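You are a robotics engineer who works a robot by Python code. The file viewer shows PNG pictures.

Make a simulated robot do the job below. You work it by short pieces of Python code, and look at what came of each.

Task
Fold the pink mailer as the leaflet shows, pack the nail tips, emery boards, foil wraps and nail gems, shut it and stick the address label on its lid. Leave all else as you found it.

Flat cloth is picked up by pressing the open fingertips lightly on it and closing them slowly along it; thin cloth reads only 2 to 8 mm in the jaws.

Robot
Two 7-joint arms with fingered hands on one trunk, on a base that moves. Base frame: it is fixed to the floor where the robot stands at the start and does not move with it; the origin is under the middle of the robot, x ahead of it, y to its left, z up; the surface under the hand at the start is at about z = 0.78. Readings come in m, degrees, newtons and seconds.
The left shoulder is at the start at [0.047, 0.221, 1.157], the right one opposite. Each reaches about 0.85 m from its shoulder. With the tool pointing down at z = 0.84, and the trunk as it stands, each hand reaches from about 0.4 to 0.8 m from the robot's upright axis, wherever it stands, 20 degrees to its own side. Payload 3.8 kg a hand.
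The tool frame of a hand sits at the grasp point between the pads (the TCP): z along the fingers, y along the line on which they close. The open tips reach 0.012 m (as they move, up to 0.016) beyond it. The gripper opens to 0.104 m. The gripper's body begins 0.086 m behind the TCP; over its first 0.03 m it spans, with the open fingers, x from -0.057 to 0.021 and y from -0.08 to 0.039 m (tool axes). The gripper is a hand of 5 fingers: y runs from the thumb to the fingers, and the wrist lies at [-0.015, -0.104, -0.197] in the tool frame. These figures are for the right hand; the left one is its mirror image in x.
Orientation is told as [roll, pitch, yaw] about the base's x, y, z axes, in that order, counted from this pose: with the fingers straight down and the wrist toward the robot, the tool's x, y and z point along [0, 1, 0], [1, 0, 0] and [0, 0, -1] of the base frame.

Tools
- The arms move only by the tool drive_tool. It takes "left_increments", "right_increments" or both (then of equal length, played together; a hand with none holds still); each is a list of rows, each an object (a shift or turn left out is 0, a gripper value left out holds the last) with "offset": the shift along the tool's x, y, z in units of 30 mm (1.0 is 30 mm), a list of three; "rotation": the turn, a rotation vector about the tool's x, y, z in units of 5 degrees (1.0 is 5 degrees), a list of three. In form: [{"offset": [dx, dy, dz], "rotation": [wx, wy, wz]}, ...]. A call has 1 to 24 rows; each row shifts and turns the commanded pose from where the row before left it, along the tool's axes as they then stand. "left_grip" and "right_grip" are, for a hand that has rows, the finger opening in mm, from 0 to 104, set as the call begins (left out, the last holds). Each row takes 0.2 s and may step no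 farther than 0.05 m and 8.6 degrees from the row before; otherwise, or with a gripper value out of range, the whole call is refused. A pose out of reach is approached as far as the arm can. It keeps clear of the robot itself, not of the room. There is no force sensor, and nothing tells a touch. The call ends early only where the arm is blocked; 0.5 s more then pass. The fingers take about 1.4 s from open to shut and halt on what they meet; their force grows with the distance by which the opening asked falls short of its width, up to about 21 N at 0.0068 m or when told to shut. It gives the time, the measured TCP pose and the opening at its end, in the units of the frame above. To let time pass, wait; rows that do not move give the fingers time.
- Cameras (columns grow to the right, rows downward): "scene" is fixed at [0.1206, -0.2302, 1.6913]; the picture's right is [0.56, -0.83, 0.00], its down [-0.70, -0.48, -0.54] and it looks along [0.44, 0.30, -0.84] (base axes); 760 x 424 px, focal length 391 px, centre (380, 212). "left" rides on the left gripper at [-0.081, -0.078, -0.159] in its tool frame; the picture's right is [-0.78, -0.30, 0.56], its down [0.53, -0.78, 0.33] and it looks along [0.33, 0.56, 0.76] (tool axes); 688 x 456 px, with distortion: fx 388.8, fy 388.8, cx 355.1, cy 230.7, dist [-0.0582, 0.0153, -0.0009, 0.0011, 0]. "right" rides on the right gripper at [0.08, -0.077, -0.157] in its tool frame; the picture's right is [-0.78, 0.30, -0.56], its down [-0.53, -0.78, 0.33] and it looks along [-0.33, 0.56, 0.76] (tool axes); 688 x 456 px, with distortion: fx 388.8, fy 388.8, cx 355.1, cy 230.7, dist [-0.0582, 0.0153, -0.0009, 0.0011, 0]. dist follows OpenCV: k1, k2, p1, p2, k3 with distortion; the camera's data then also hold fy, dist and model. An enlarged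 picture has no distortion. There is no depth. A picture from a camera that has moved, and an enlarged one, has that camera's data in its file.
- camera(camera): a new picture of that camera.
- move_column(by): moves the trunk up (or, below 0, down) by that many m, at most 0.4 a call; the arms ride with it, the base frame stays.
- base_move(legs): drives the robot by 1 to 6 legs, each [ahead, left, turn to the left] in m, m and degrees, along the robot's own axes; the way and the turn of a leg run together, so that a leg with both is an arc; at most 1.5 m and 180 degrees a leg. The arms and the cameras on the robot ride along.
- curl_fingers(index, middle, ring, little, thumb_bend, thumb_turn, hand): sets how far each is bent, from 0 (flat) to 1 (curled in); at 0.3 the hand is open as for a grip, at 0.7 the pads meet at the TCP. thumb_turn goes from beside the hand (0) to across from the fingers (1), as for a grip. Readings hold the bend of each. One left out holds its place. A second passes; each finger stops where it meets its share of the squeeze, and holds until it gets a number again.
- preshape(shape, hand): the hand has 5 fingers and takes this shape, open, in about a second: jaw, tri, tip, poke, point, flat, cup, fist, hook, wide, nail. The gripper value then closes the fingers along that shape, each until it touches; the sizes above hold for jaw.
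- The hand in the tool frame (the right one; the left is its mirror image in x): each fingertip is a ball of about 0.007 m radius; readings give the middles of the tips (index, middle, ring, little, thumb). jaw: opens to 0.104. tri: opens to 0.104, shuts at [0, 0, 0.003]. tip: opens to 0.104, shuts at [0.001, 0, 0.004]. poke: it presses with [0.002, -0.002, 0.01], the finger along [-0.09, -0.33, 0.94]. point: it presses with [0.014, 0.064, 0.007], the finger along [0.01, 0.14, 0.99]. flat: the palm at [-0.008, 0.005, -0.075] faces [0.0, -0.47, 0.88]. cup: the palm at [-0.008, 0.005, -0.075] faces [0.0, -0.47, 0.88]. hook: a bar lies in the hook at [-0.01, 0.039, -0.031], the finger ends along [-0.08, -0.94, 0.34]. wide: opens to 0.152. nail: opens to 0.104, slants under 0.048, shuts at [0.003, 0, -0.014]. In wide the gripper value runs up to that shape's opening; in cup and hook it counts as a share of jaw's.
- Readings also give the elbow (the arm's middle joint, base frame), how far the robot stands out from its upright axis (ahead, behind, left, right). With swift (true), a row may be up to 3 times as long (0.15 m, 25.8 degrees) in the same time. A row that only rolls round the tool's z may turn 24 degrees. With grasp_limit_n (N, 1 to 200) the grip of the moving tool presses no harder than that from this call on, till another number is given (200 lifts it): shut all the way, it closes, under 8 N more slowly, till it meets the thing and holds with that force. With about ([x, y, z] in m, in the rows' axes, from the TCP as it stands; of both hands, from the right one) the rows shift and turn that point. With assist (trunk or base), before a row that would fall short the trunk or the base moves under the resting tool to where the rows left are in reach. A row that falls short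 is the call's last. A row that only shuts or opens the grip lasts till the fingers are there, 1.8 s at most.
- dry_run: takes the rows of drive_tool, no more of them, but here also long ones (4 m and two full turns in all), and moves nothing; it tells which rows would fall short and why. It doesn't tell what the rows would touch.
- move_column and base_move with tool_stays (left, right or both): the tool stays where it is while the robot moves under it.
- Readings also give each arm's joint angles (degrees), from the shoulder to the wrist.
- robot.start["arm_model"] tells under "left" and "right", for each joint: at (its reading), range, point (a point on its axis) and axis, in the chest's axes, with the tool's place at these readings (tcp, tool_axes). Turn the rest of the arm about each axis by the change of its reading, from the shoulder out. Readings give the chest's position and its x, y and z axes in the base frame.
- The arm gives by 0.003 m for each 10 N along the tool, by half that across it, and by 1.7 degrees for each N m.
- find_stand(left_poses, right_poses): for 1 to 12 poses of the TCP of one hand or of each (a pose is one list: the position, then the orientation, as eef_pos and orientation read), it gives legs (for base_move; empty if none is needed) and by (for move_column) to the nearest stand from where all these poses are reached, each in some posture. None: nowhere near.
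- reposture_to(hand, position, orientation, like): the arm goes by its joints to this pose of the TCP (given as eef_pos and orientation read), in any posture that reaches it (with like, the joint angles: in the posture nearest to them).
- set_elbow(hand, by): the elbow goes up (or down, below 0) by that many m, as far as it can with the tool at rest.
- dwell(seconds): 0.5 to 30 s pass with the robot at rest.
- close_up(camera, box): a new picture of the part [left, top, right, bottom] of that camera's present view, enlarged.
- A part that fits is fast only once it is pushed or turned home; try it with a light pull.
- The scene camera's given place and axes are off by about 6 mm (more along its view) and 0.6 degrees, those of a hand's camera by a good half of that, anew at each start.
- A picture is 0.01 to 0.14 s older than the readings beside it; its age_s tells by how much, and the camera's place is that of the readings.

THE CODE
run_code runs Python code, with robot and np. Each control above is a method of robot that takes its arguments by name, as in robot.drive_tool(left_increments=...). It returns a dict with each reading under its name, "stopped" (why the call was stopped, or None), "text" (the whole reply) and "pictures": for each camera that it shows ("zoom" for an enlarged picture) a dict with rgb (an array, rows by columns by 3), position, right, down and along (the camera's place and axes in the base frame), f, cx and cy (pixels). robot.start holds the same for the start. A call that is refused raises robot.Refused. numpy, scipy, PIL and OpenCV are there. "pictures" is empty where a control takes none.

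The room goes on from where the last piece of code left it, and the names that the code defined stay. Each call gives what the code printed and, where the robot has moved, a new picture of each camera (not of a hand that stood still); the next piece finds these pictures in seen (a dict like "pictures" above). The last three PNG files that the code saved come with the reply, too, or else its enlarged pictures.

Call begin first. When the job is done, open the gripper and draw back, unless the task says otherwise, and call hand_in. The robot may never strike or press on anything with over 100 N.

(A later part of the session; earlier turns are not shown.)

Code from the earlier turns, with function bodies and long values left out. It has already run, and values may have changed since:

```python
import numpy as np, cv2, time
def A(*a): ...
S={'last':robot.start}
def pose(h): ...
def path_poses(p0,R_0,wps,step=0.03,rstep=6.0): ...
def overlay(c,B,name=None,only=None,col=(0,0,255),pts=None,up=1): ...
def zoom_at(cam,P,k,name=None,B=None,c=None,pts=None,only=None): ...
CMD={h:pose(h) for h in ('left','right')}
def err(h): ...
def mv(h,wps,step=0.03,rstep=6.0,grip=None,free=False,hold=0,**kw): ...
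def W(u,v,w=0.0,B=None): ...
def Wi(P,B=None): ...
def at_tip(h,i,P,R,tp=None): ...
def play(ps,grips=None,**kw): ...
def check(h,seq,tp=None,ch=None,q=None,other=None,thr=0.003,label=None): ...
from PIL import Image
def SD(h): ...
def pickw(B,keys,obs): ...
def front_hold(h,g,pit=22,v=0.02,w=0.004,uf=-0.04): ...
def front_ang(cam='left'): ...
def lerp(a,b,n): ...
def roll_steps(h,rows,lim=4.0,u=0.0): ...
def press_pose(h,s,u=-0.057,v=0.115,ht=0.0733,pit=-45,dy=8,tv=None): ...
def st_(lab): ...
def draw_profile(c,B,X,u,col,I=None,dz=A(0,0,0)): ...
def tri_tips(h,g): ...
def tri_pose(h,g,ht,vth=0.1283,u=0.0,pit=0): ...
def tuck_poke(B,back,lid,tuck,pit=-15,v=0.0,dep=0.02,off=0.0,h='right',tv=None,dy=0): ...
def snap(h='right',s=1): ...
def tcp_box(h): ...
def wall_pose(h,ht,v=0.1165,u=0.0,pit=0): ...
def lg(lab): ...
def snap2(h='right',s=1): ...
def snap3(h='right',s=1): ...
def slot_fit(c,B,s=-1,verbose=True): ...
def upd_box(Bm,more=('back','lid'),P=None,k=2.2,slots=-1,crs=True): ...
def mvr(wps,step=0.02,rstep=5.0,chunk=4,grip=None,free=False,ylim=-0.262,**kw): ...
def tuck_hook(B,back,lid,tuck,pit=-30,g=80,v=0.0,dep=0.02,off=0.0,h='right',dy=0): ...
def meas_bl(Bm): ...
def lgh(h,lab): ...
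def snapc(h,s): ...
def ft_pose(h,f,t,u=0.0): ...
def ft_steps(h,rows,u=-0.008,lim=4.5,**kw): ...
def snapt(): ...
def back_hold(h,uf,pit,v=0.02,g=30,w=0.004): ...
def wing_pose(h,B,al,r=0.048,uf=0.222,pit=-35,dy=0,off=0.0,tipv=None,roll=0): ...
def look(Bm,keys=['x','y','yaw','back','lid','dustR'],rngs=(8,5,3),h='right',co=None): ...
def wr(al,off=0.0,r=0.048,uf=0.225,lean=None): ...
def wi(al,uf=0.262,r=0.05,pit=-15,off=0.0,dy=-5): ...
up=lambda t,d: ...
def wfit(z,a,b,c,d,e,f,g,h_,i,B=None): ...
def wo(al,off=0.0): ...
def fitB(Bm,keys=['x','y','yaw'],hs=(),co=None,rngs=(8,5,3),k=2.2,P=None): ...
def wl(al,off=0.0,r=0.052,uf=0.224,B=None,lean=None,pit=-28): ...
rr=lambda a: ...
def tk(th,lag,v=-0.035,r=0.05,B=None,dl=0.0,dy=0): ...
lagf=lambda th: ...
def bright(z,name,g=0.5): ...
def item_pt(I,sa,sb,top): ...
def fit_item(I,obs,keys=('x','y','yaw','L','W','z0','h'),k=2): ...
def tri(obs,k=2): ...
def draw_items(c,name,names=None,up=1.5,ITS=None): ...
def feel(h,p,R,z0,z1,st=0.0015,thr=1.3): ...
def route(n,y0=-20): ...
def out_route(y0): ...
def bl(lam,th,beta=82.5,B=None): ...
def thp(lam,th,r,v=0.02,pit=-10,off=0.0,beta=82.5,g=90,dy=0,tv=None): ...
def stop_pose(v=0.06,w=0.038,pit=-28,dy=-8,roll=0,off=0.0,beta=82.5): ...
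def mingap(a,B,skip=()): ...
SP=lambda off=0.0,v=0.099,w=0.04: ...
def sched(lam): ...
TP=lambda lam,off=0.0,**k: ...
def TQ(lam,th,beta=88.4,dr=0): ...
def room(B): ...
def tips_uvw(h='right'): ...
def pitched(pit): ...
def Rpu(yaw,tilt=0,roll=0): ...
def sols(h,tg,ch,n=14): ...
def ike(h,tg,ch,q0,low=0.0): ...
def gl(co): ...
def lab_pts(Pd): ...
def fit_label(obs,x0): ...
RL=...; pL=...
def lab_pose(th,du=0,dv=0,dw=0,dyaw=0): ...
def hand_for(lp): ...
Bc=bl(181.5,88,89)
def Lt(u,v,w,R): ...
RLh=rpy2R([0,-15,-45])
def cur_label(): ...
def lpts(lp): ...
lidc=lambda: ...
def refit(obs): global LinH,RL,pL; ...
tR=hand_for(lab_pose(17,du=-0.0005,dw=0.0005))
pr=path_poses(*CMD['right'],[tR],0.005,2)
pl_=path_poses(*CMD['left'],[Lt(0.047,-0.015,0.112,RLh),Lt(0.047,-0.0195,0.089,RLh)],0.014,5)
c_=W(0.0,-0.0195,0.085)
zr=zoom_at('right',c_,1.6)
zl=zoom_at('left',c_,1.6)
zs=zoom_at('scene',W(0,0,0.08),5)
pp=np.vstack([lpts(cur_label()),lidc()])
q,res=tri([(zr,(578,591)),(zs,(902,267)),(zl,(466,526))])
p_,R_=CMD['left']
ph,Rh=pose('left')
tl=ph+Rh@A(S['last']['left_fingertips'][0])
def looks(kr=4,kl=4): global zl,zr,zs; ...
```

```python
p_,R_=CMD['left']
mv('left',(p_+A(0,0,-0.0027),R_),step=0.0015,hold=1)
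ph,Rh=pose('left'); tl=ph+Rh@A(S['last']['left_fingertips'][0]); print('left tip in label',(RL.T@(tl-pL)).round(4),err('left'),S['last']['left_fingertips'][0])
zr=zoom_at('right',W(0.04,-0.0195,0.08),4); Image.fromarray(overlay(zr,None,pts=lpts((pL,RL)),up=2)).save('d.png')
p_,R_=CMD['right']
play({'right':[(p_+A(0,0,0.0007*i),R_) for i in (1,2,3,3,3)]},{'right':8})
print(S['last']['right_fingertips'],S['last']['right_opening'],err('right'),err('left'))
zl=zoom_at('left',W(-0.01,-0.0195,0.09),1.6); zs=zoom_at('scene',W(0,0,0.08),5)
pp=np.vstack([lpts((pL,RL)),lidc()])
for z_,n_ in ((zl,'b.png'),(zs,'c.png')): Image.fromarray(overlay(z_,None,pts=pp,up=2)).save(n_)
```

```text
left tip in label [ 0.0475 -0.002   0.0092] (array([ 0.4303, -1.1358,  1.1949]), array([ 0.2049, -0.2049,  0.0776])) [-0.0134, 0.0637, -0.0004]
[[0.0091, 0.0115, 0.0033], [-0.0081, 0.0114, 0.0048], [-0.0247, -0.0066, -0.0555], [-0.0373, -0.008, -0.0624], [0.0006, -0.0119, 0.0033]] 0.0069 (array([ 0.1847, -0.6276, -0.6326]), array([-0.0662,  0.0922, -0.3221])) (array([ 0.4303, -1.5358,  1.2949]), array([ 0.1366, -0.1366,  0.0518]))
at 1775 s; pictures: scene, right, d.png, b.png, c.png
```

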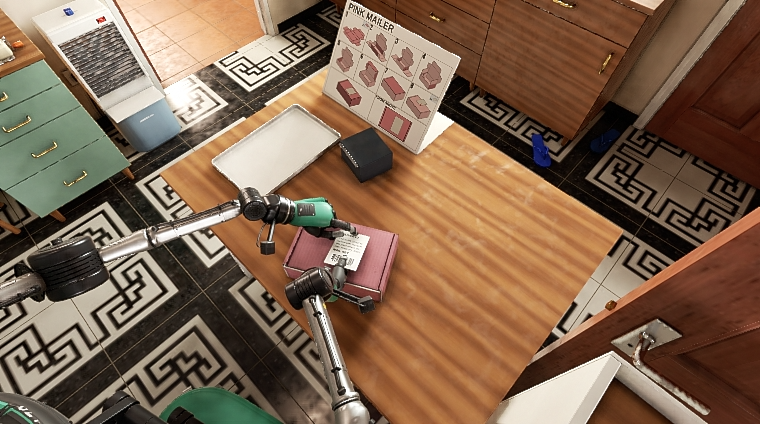

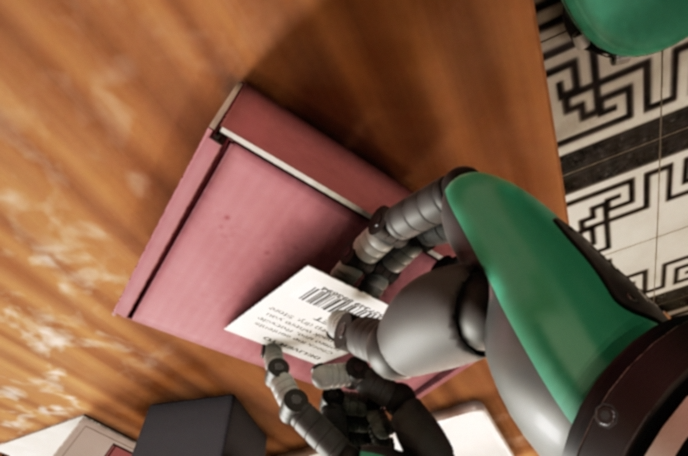

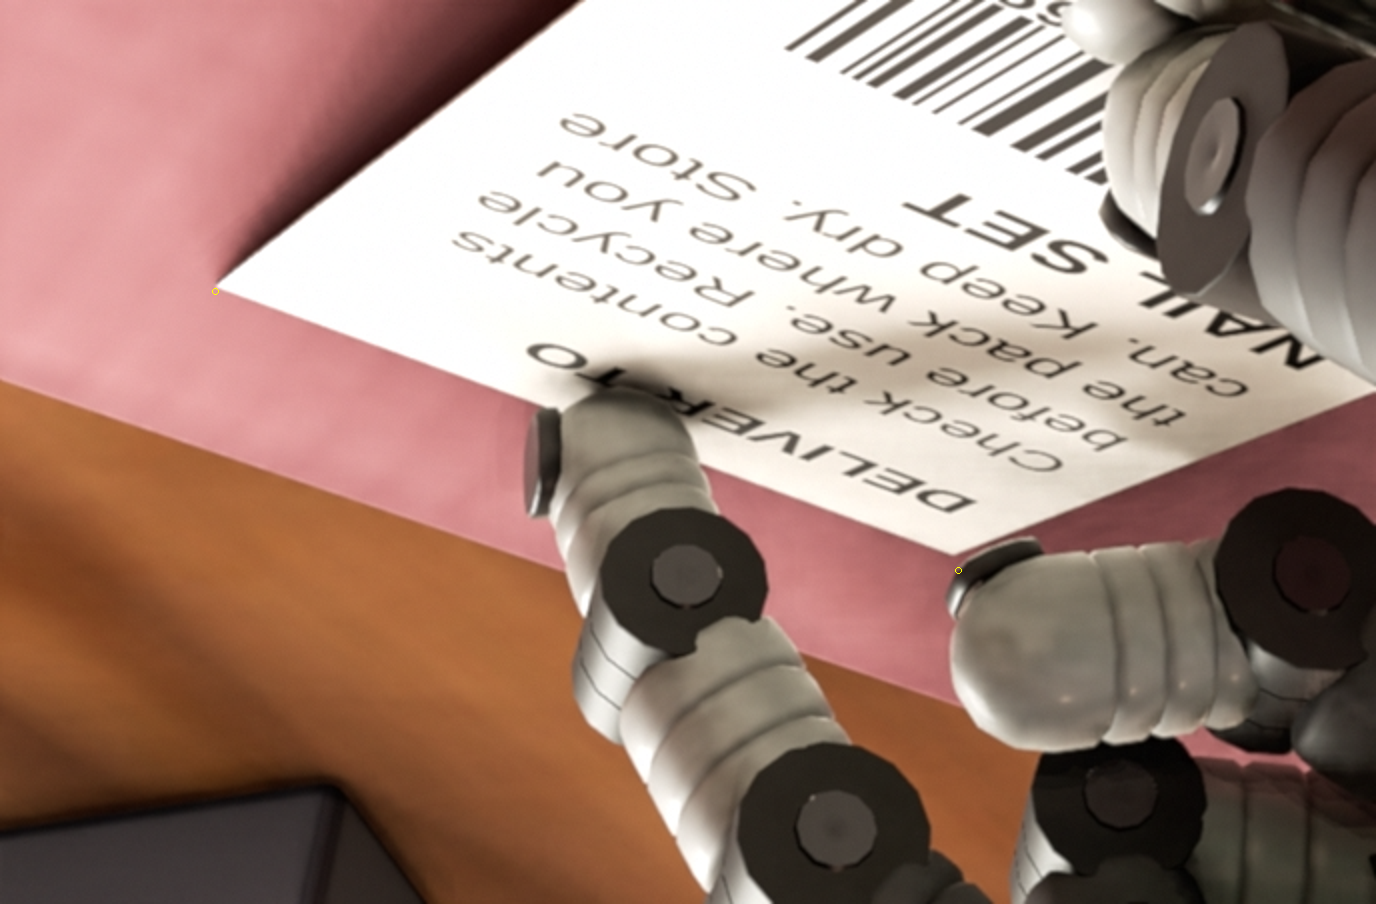

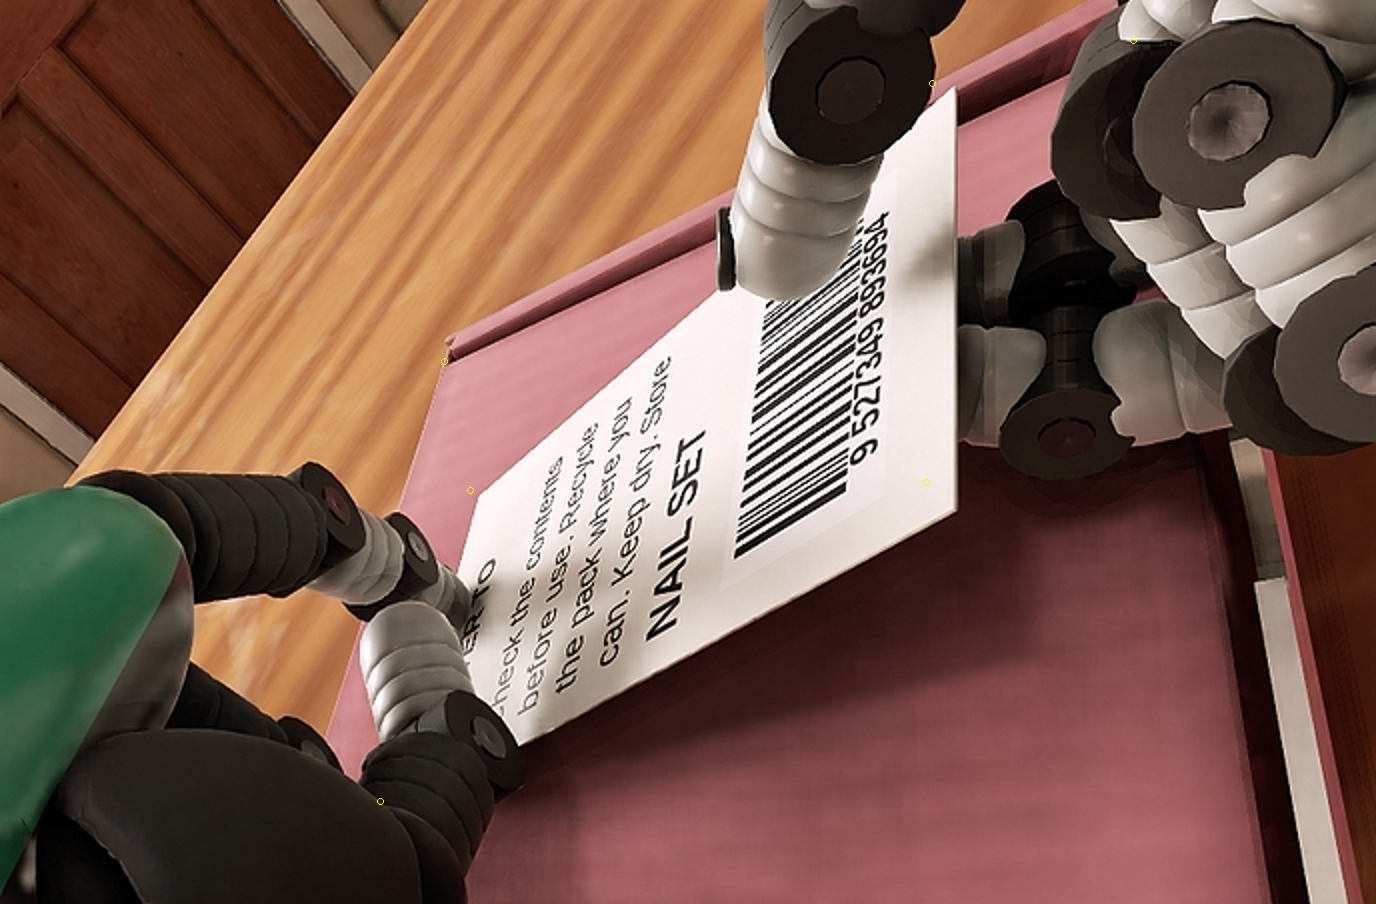

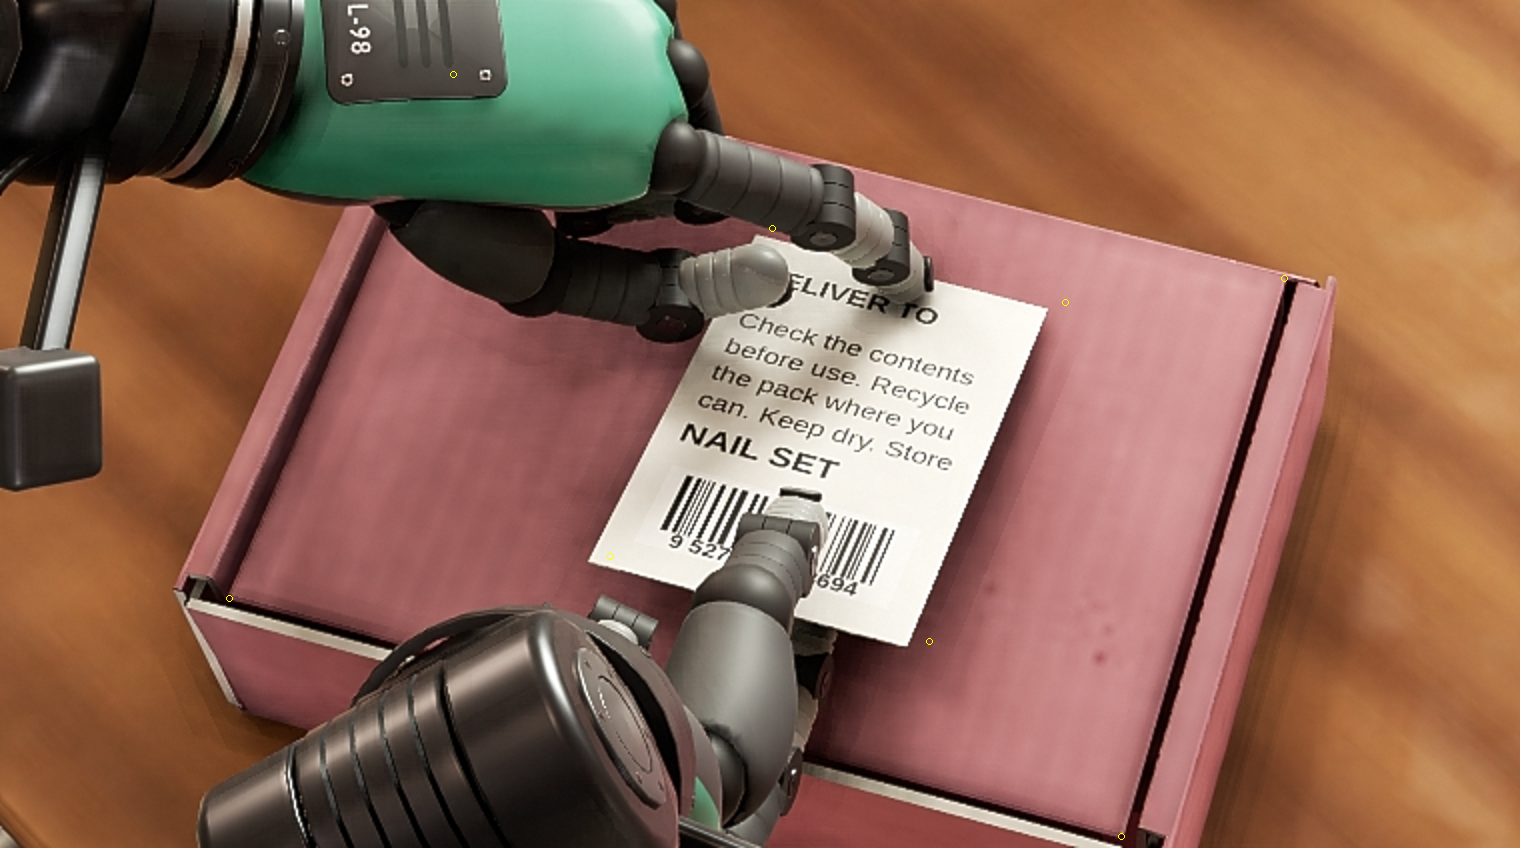

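```python
cr=dict(seen['right']); cr['cam']='right'
refit([(cr,dict(nr=(307*2,265.3*2),fr=(224.5*2,329.5*2))),(zl,dict(nl=(954,511),nr=(955,87),fr=(480,495))),(zs,dict(nl=(589,561),nr=(907,647),fr=(1048,309),fl=(754,235)))])
print(tips_uvw('left')[0],S['last']['left_fingertips'][0],S['last']['left_bend'])
ph,Rh=pose('left'); tl=ph+Rh@A(S['last']['left_fingertips'][0]); print('left tip in label',(RL.T@(tl-pL)).round(4))
looks(3,4)
```

```text
label [0.4236 0.0596 0.8713] rpy [ 0.  17.2 18.5] res 1.1
in hand [-0.0062 -0.0017  0.0494] [[-0.01, -0.994, -0.11], [-0.131, 0.11, -0.985], [0.991, 0.005, -0.131]]
tip 0 [-0.0476 -0.0139 -0.0086]
tip 1 [-0.046   0.0032 -0.0068]
tip 4 [-0.0445 -0.0081  0.0154]
nl [-0.0555  0.021   0.1045]
nr [-0.056  -0.0546  0.1045]
fr [ 0.0524 -0.0553  0.071 ]
fl [0.0529 0.0203 0.071 ]
[ 0.047  -0.0208  0.0814] [-0.0143, 0.0601, 0.0] [0.31, 1.0, 1.0, 1.0, 0.99, 0.87]
left tip in label [ 0.0483 -0.0034  0.0083]
at 1775 s; pictures: a.png, b.png, c.png
```

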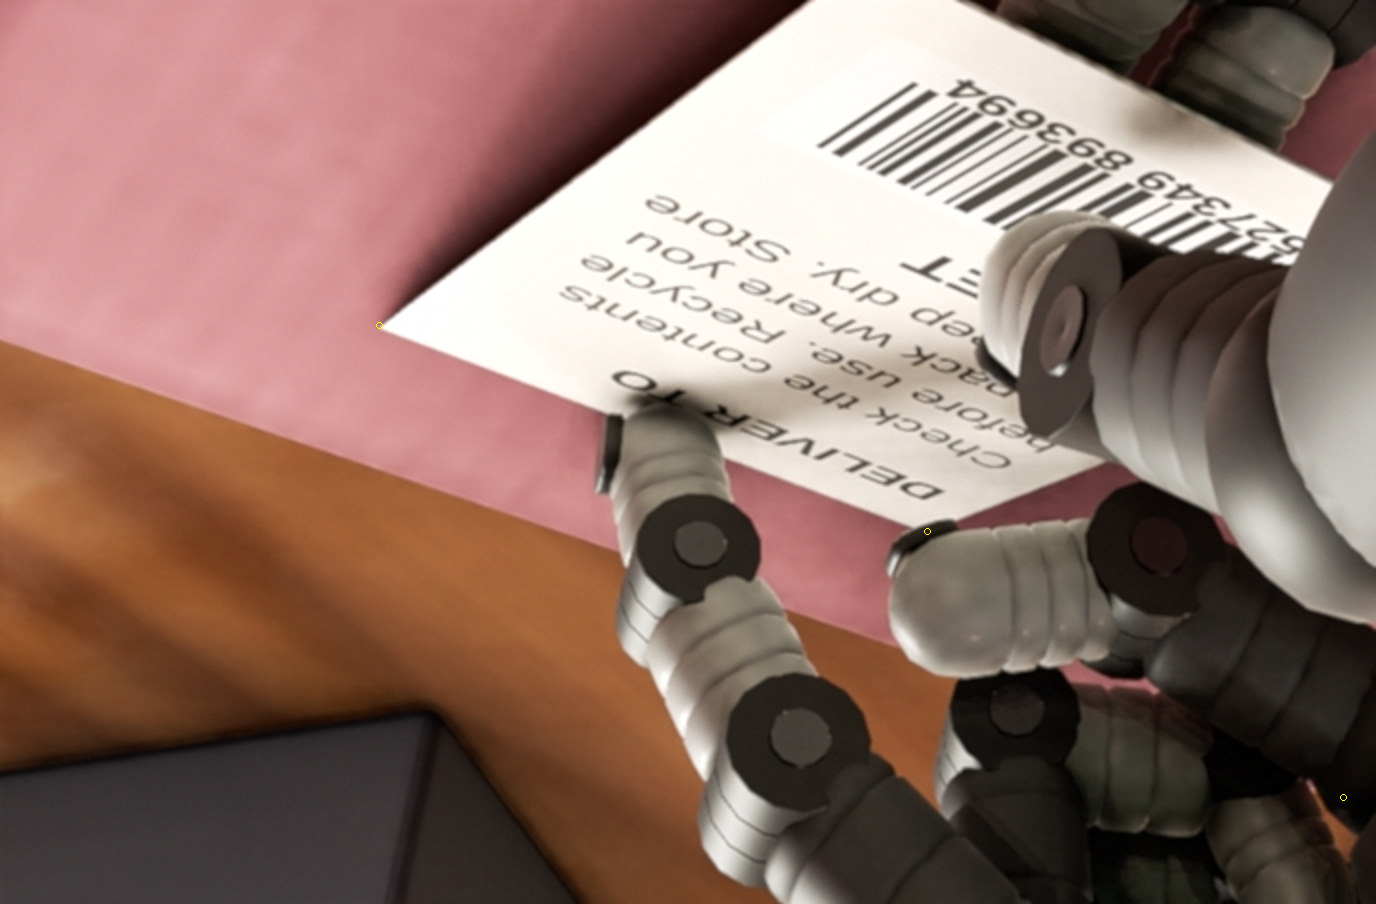

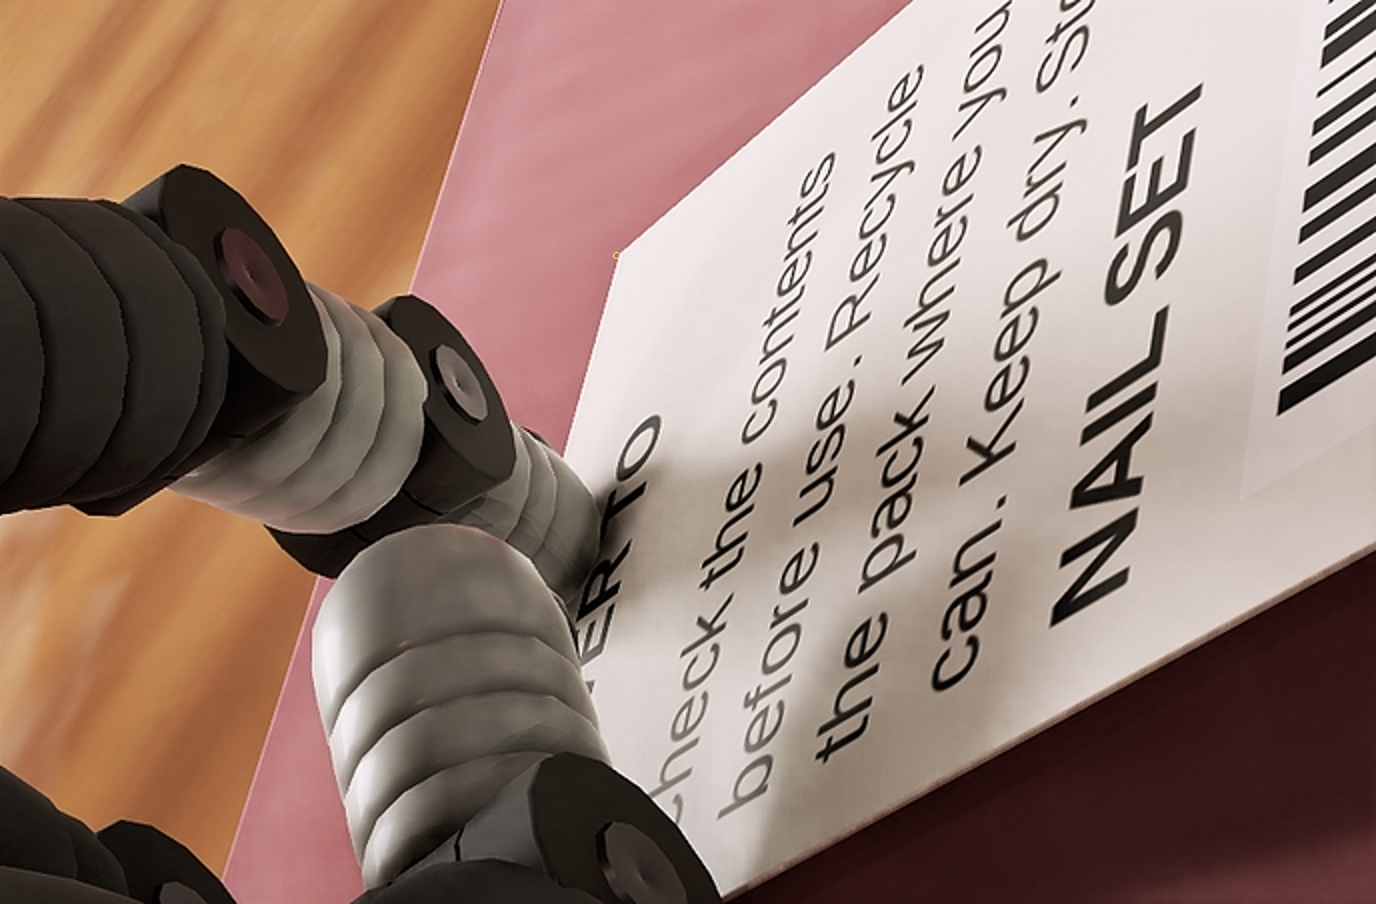

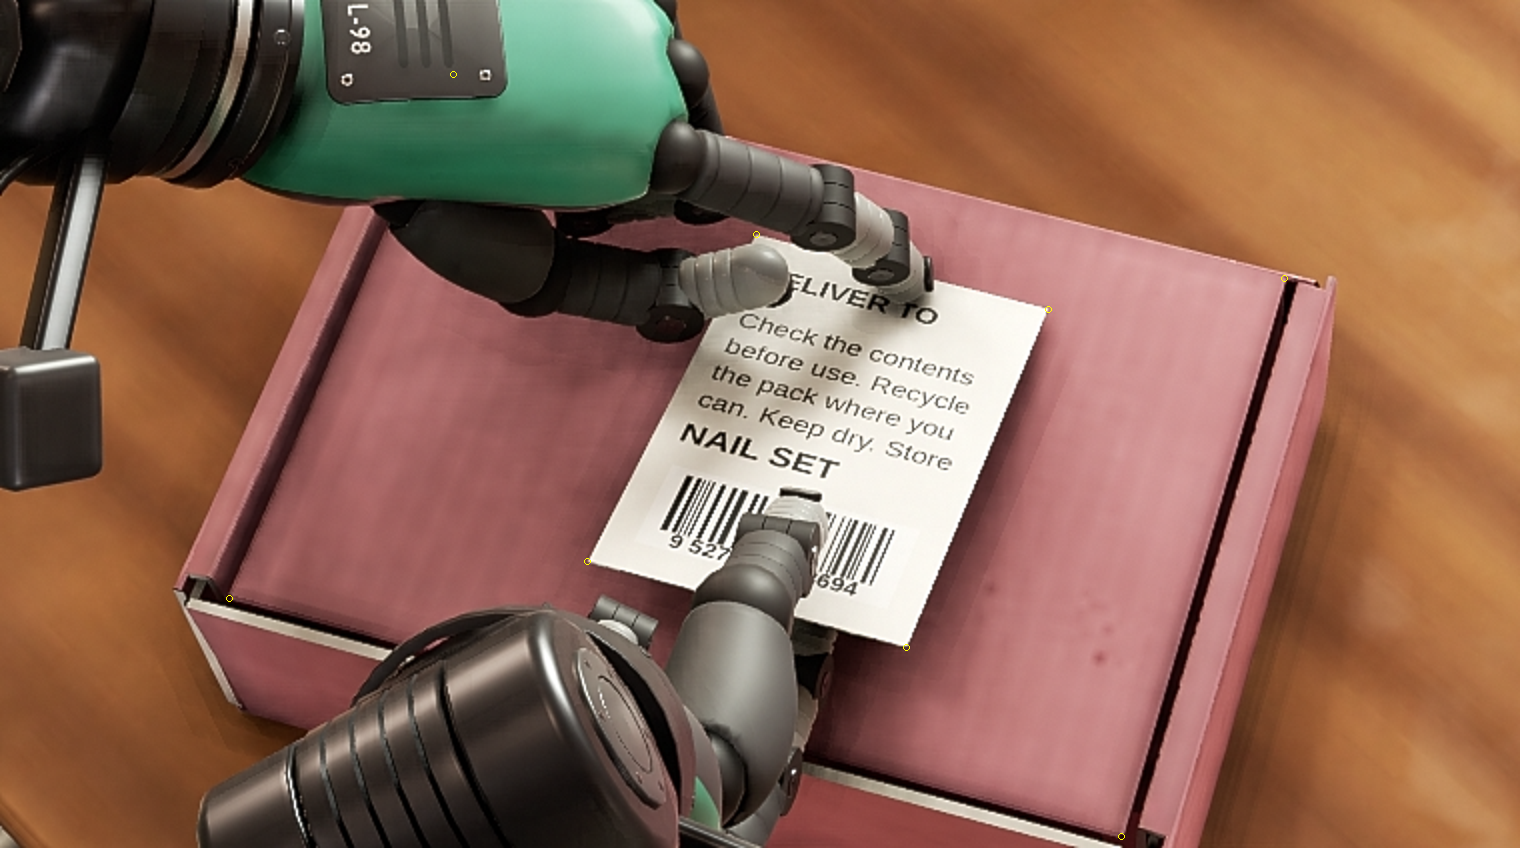

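```python
eu=W(1,0,0)-W(0,0,0); ev=W(0,1,0)-W(0,0,0)
p_,R_=CMD['left']; q_,Q_=CMD['right']
dl=eu*0.0035-ev*0.0015
play({'left':[(p_+A(0,0,0.001),R_)]+[(p_+A(0,0,0.001)+dl*t,R_) for t in (0.33,0.66,1,1)],
      'right':[(q_,Q_)]+[(q_+(eu*0.001-ev*0.002)*t,Q_) for t in (0.33,0.66,1,1)]})
print(err('left'),S['last']['left_fingertips'][0],tips_uvw('left')[0])
zs=zoom_at('scene',W(0,0,0.08),5); zl=zoom_at('left',W(-0.01,-0.0195,0.09),1.6)
pp=np.vstack([lpts(lab_pose(17,dw=-0.0008)),lidc()])
for z_,n_ in ((zl,'b.png'),(zs,'c.png')): Image.fromarray(overlay(z_,None,pts=pp,up=2)).save(n_)
```

```text
(array([-0.4669, -0.5504, -0.9051]), array([ 0.2073, -0.0659,  0.0516])) [-0.0146, 0.0628, -0.0005] [ 0.0508 -0.0235  0.0813]
at 1777 s; pictures: scene, left, b.png, c.png
```

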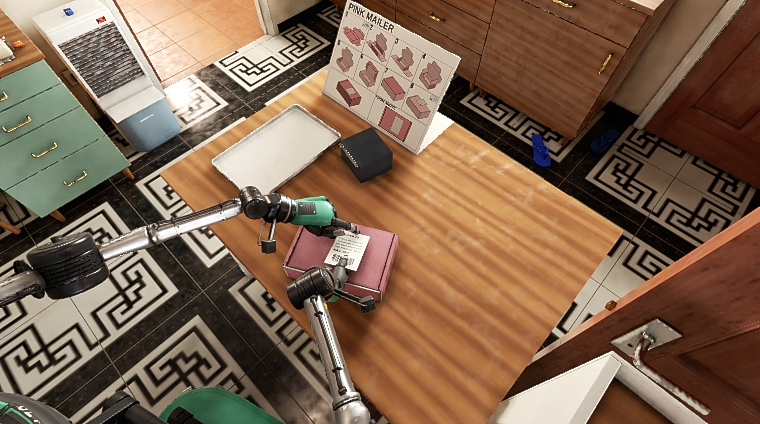

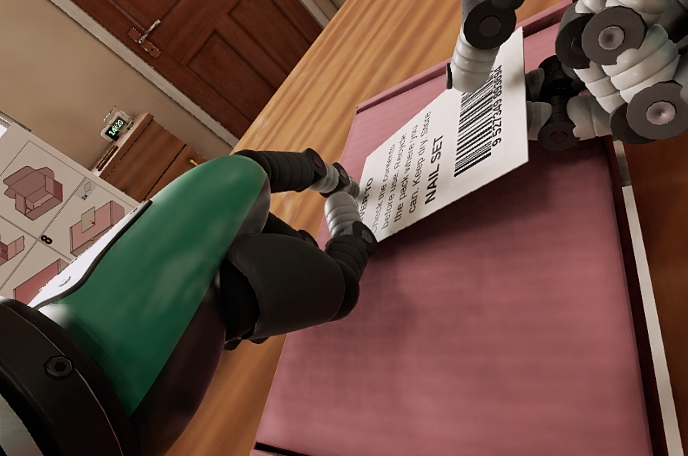

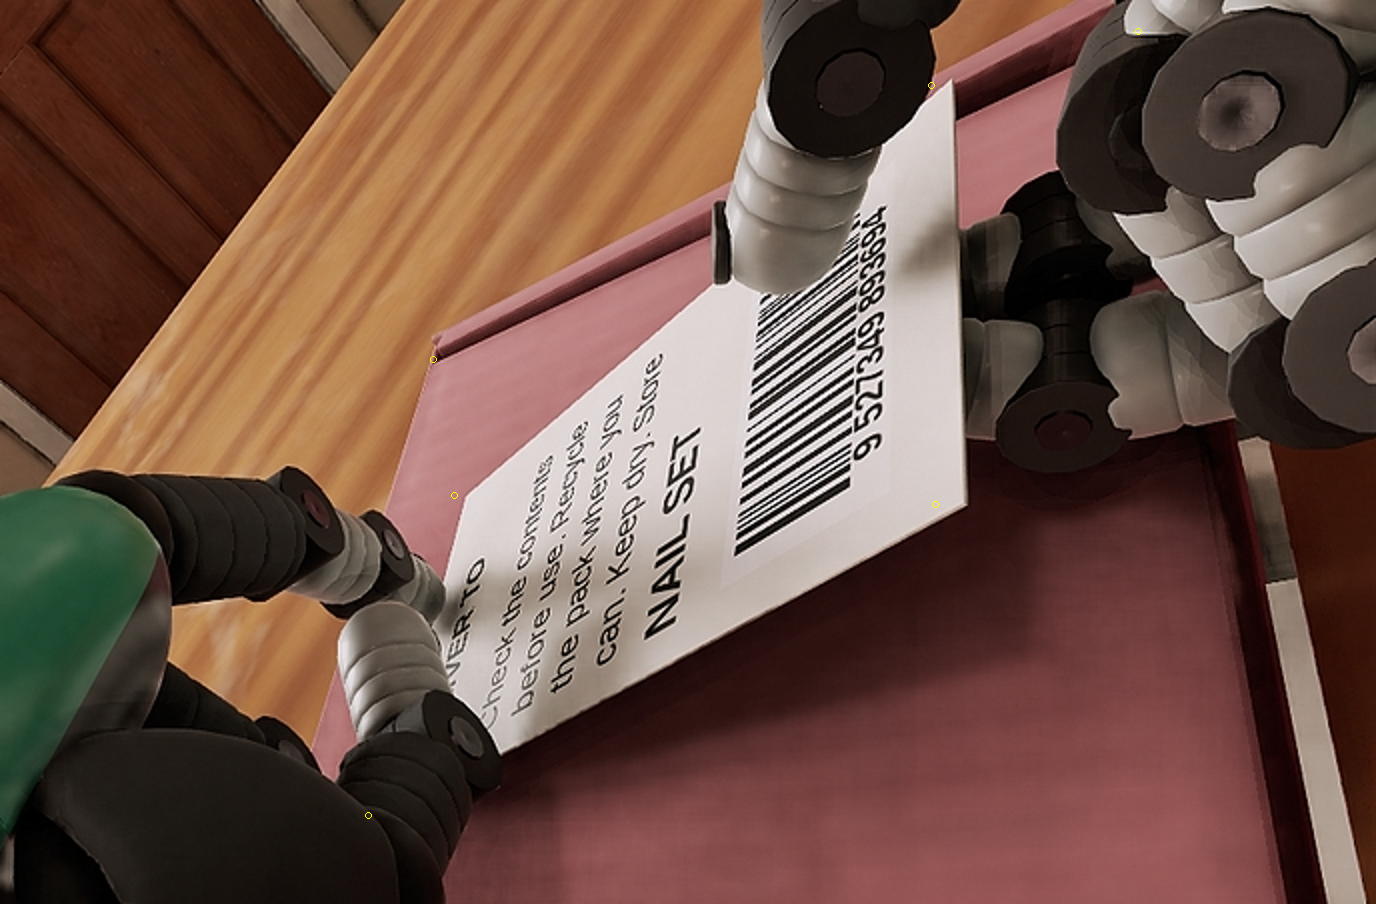

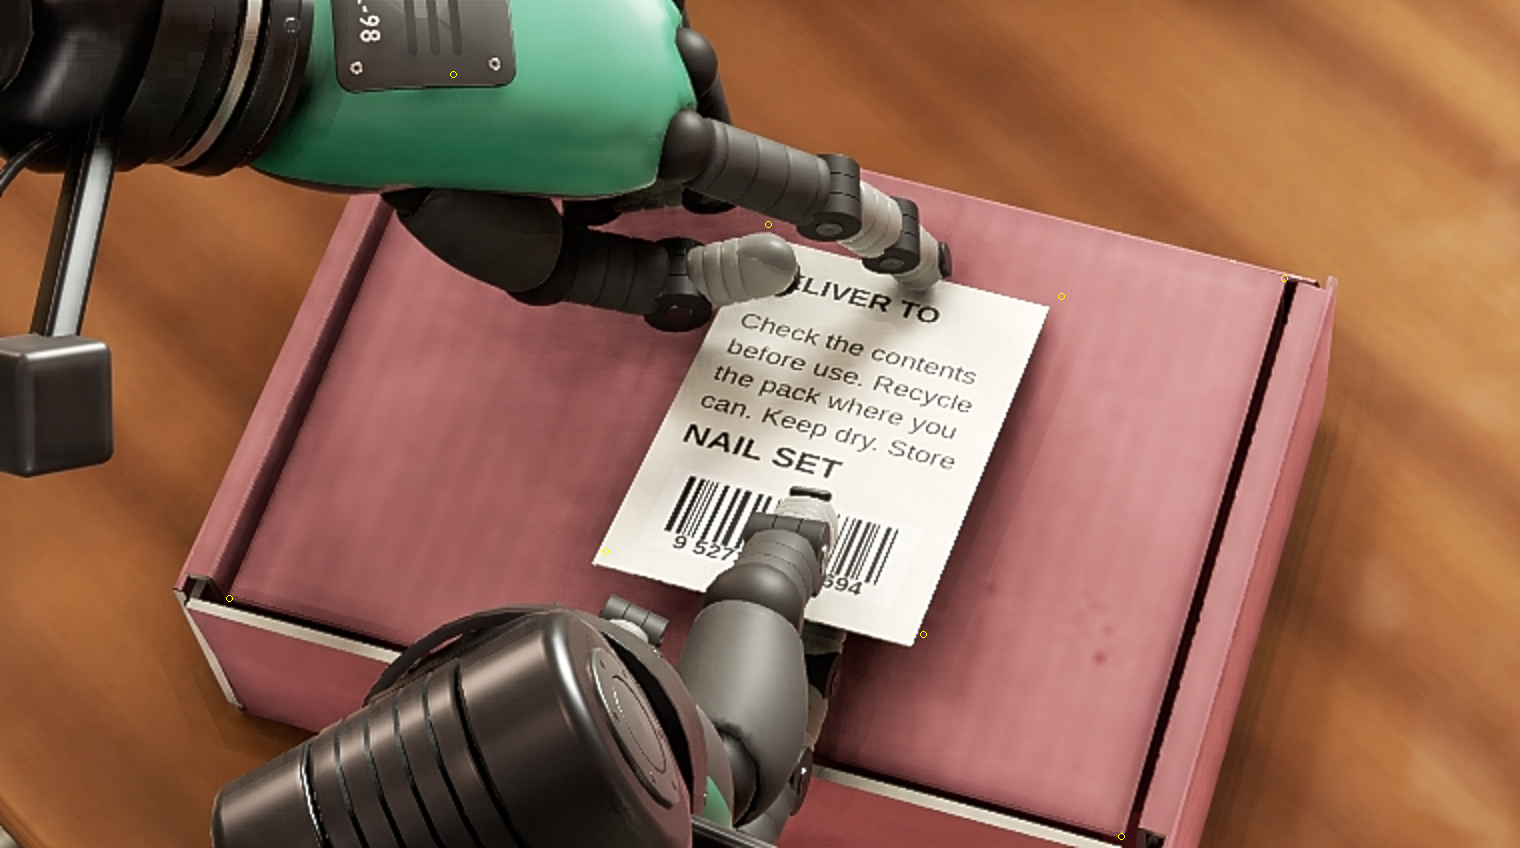

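```python
p_,R_=CMD['left']; q_,Q_=CMD['right']
a1=p_-eu*0.003+A(0,0,0.001); a2=p_-eu*0.003+A(0,0,-0.0009)
play({'left':[(a1,R_),(a1,R_),(a2,R_),(a2,R_)]}); print(err('left'),S['last']['left_fingertips'][0],tips_uvw('left')[0])
zs=zoom_at('scene',W(0,0,0.08),5); Image.fromarray(overlay(zs,None,pts=pp,up=2)).save('a.png')
dl=eu*0.0045-ev*0.002
play({'left':[(a2+dl*t,R_) for t in (0.25,0.5,0.75,1,1)],
      'right':[(q_+(eu*0.002-ev*0.002)*t,Q_) for t in (0.25,0.5,0.75,1,1)]})
print(err('left'),S['last']['left_fingertips'][0],tips_uvw('left')[0])
zs=zoom_at('scene',W(0,0,0.08),5); zl=zoom_at('left',W(-0.01,-0.0195,0.09),1.6)
for z_,n_ in ((zl,'b.png'),(zs,'c.png')): Image.fromarray(overlay(z_,None,pts=pp,up=2)).save(n_)
```

```text
(array([-0.8287, -0.2786, -2.2051]), array([ 0.2073, -0.0659,  0.0516])) [-0.0146, 0.0628, -0.0005] [ 0.0475 -0.0231  0.0791]
(array([-0.3339,  0.1559, -2.5051]), array([ 0.2073, -0.0659,  0.0516])) [-0.0146, 0.0628, -0.0005] [ 0.0527 -0.0249  0.0788]
at 1779 s; pictures: scene, a.png, b.png, c.png
```

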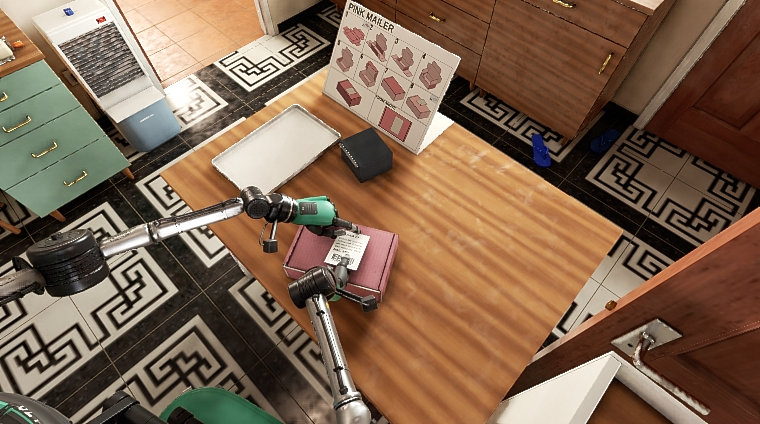

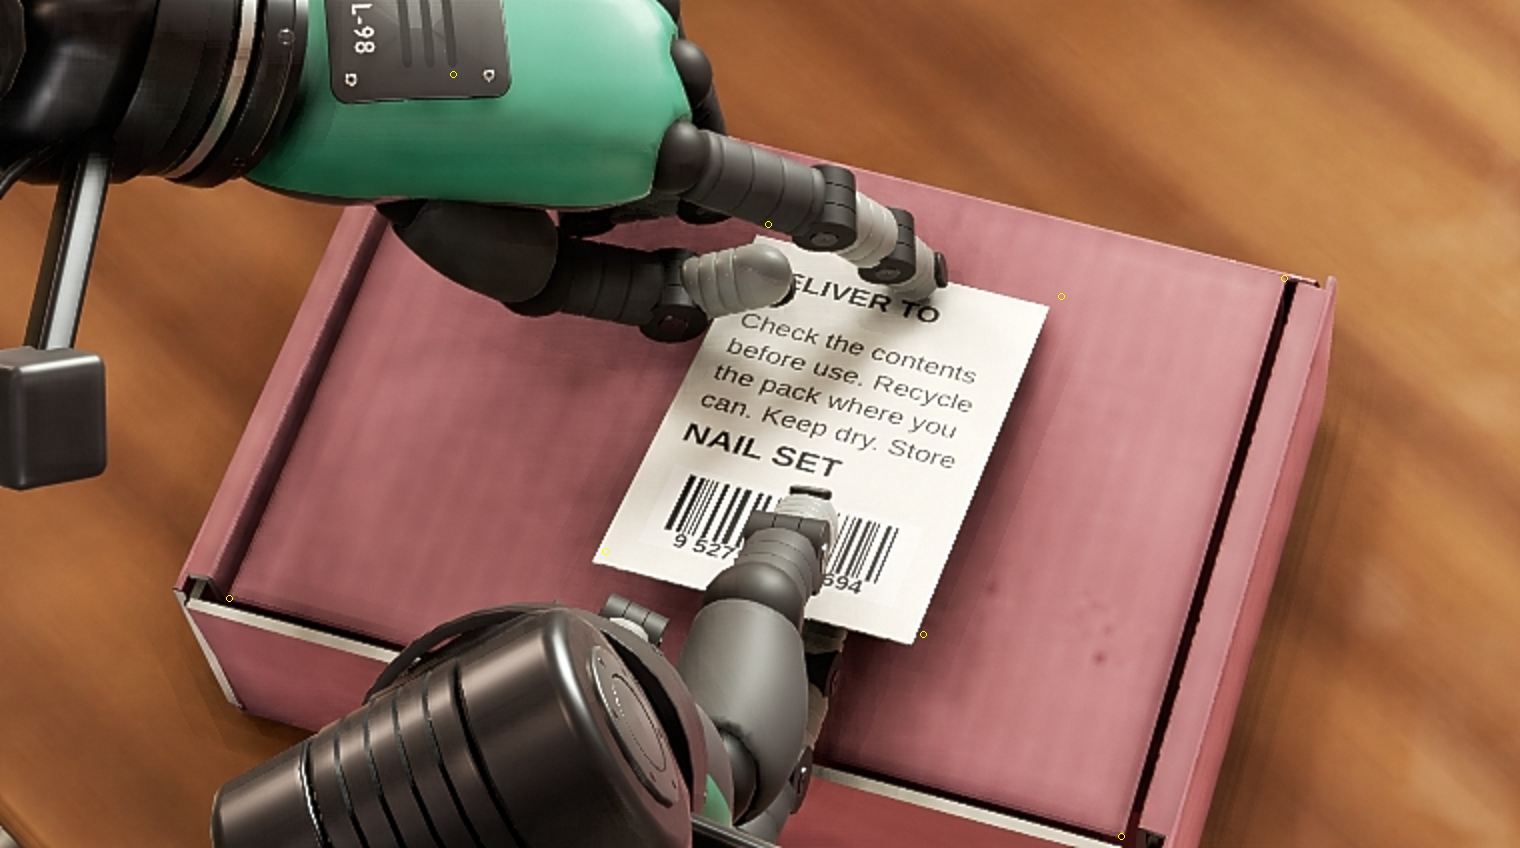

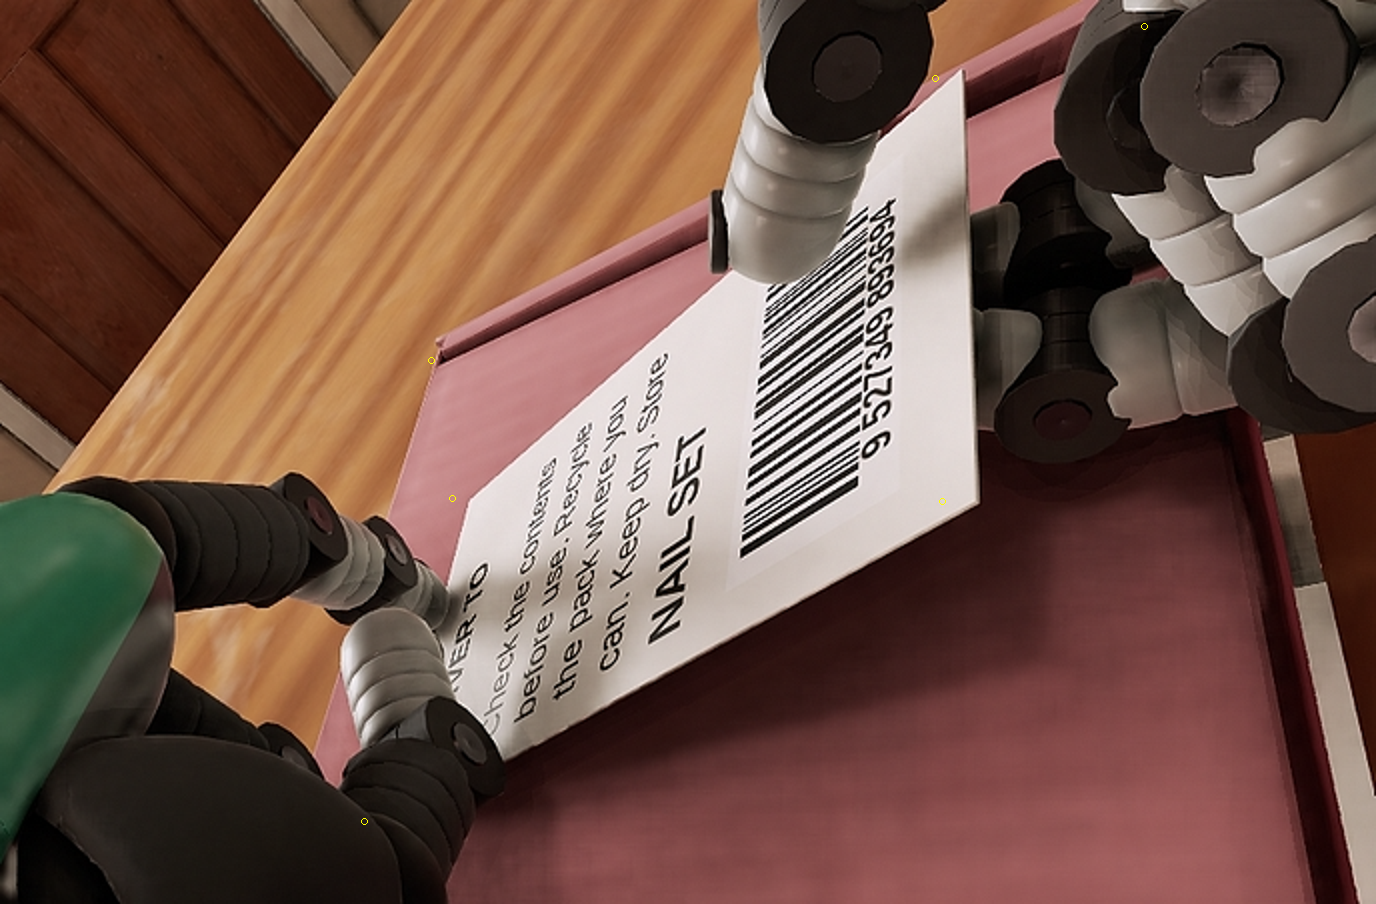

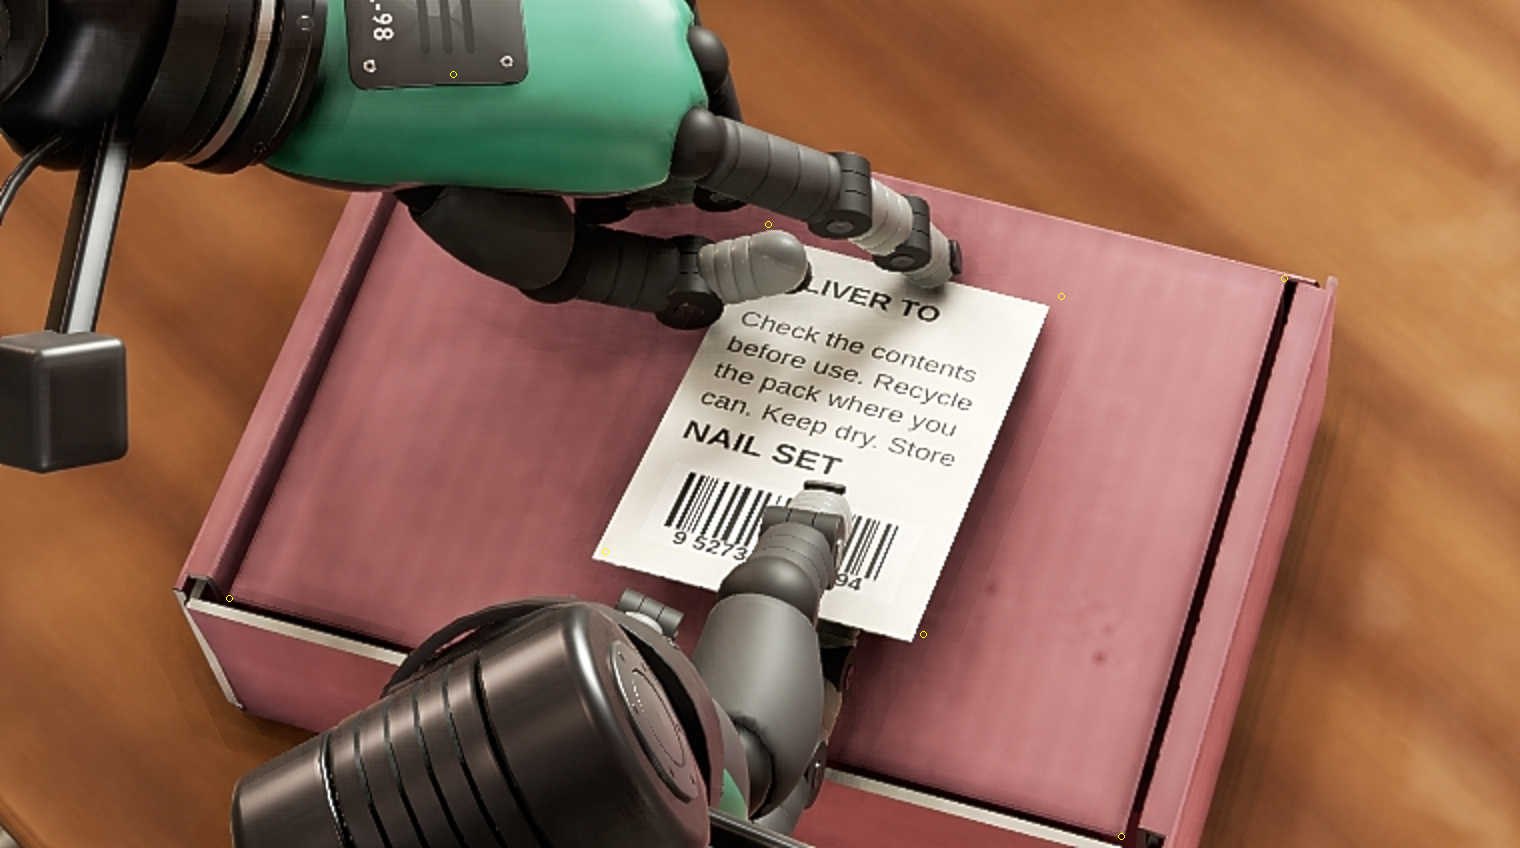

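```python
tl0=A(-0.0146,0.0628,-0.0005)
Lt=lambda u,v,w,R=RLh: at_tip('left',0,W(u,v,w),R,tl0)
print(Wi(CMD['left'][0]+CMD['left'][1]@tl0).round(4))
play({'left':[Lt(0.049,-0.020,0.084),Lt(0.045,-0.018,0.084),Lt(0.045,-0.018,0.084),Lt(0.045,-0.018,0.081),Lt(0.045,-0.018,0.0795),Lt(0.045,-0.018,0.0795)]}); print(err('left'),S['last']['left_fingertips'][0],tips_uvw('left')[0])
zs=zoom_at('scene',W(0,0,0.08),5); Image.fromarray(overlay(zs,None,pts=pp,up=2)).save('a.png')
play({'left':[Lt(0.045+0.005*t,-0.018-0.002*t,0.0795-0.0003*t) for t in (0.25,0.5,0.75,1,1)]})
print(err('left'),S['last']['left_fingertips'][0],tips_uvw('left')[0])
zs=zoom_at('scene',W(0,0,0.08),5); zl=zoom_at('left',W(-0.01,-0.0195,0.09),1.6)
for z_,n_ in ((zl,'b.png'),(zs,'c.png')): Image.fromarray(overlay(z_,None,pts=pp,up=2)).save(n_)
```

```text
[ 0.0529 -0.0251  0.0814]
(array([ 0.1426, -0.0892,  0.3368]), array([ 0.0655, -0.2074, -0.1481])) [-0.014, 0.0634, -0.0007] [ 0.0457 -0.0184  0.0802]
(array([-0.3357, -0.8166,  0.7368]), array([-0.2152, -0.3507, -0.1738])) [-0.0127, 0.0635, 0.0007] [ 0.0513 -0.0207  0.0794]
at 1782 s; pictures: scene, left, a.png, b.png, c.png
```

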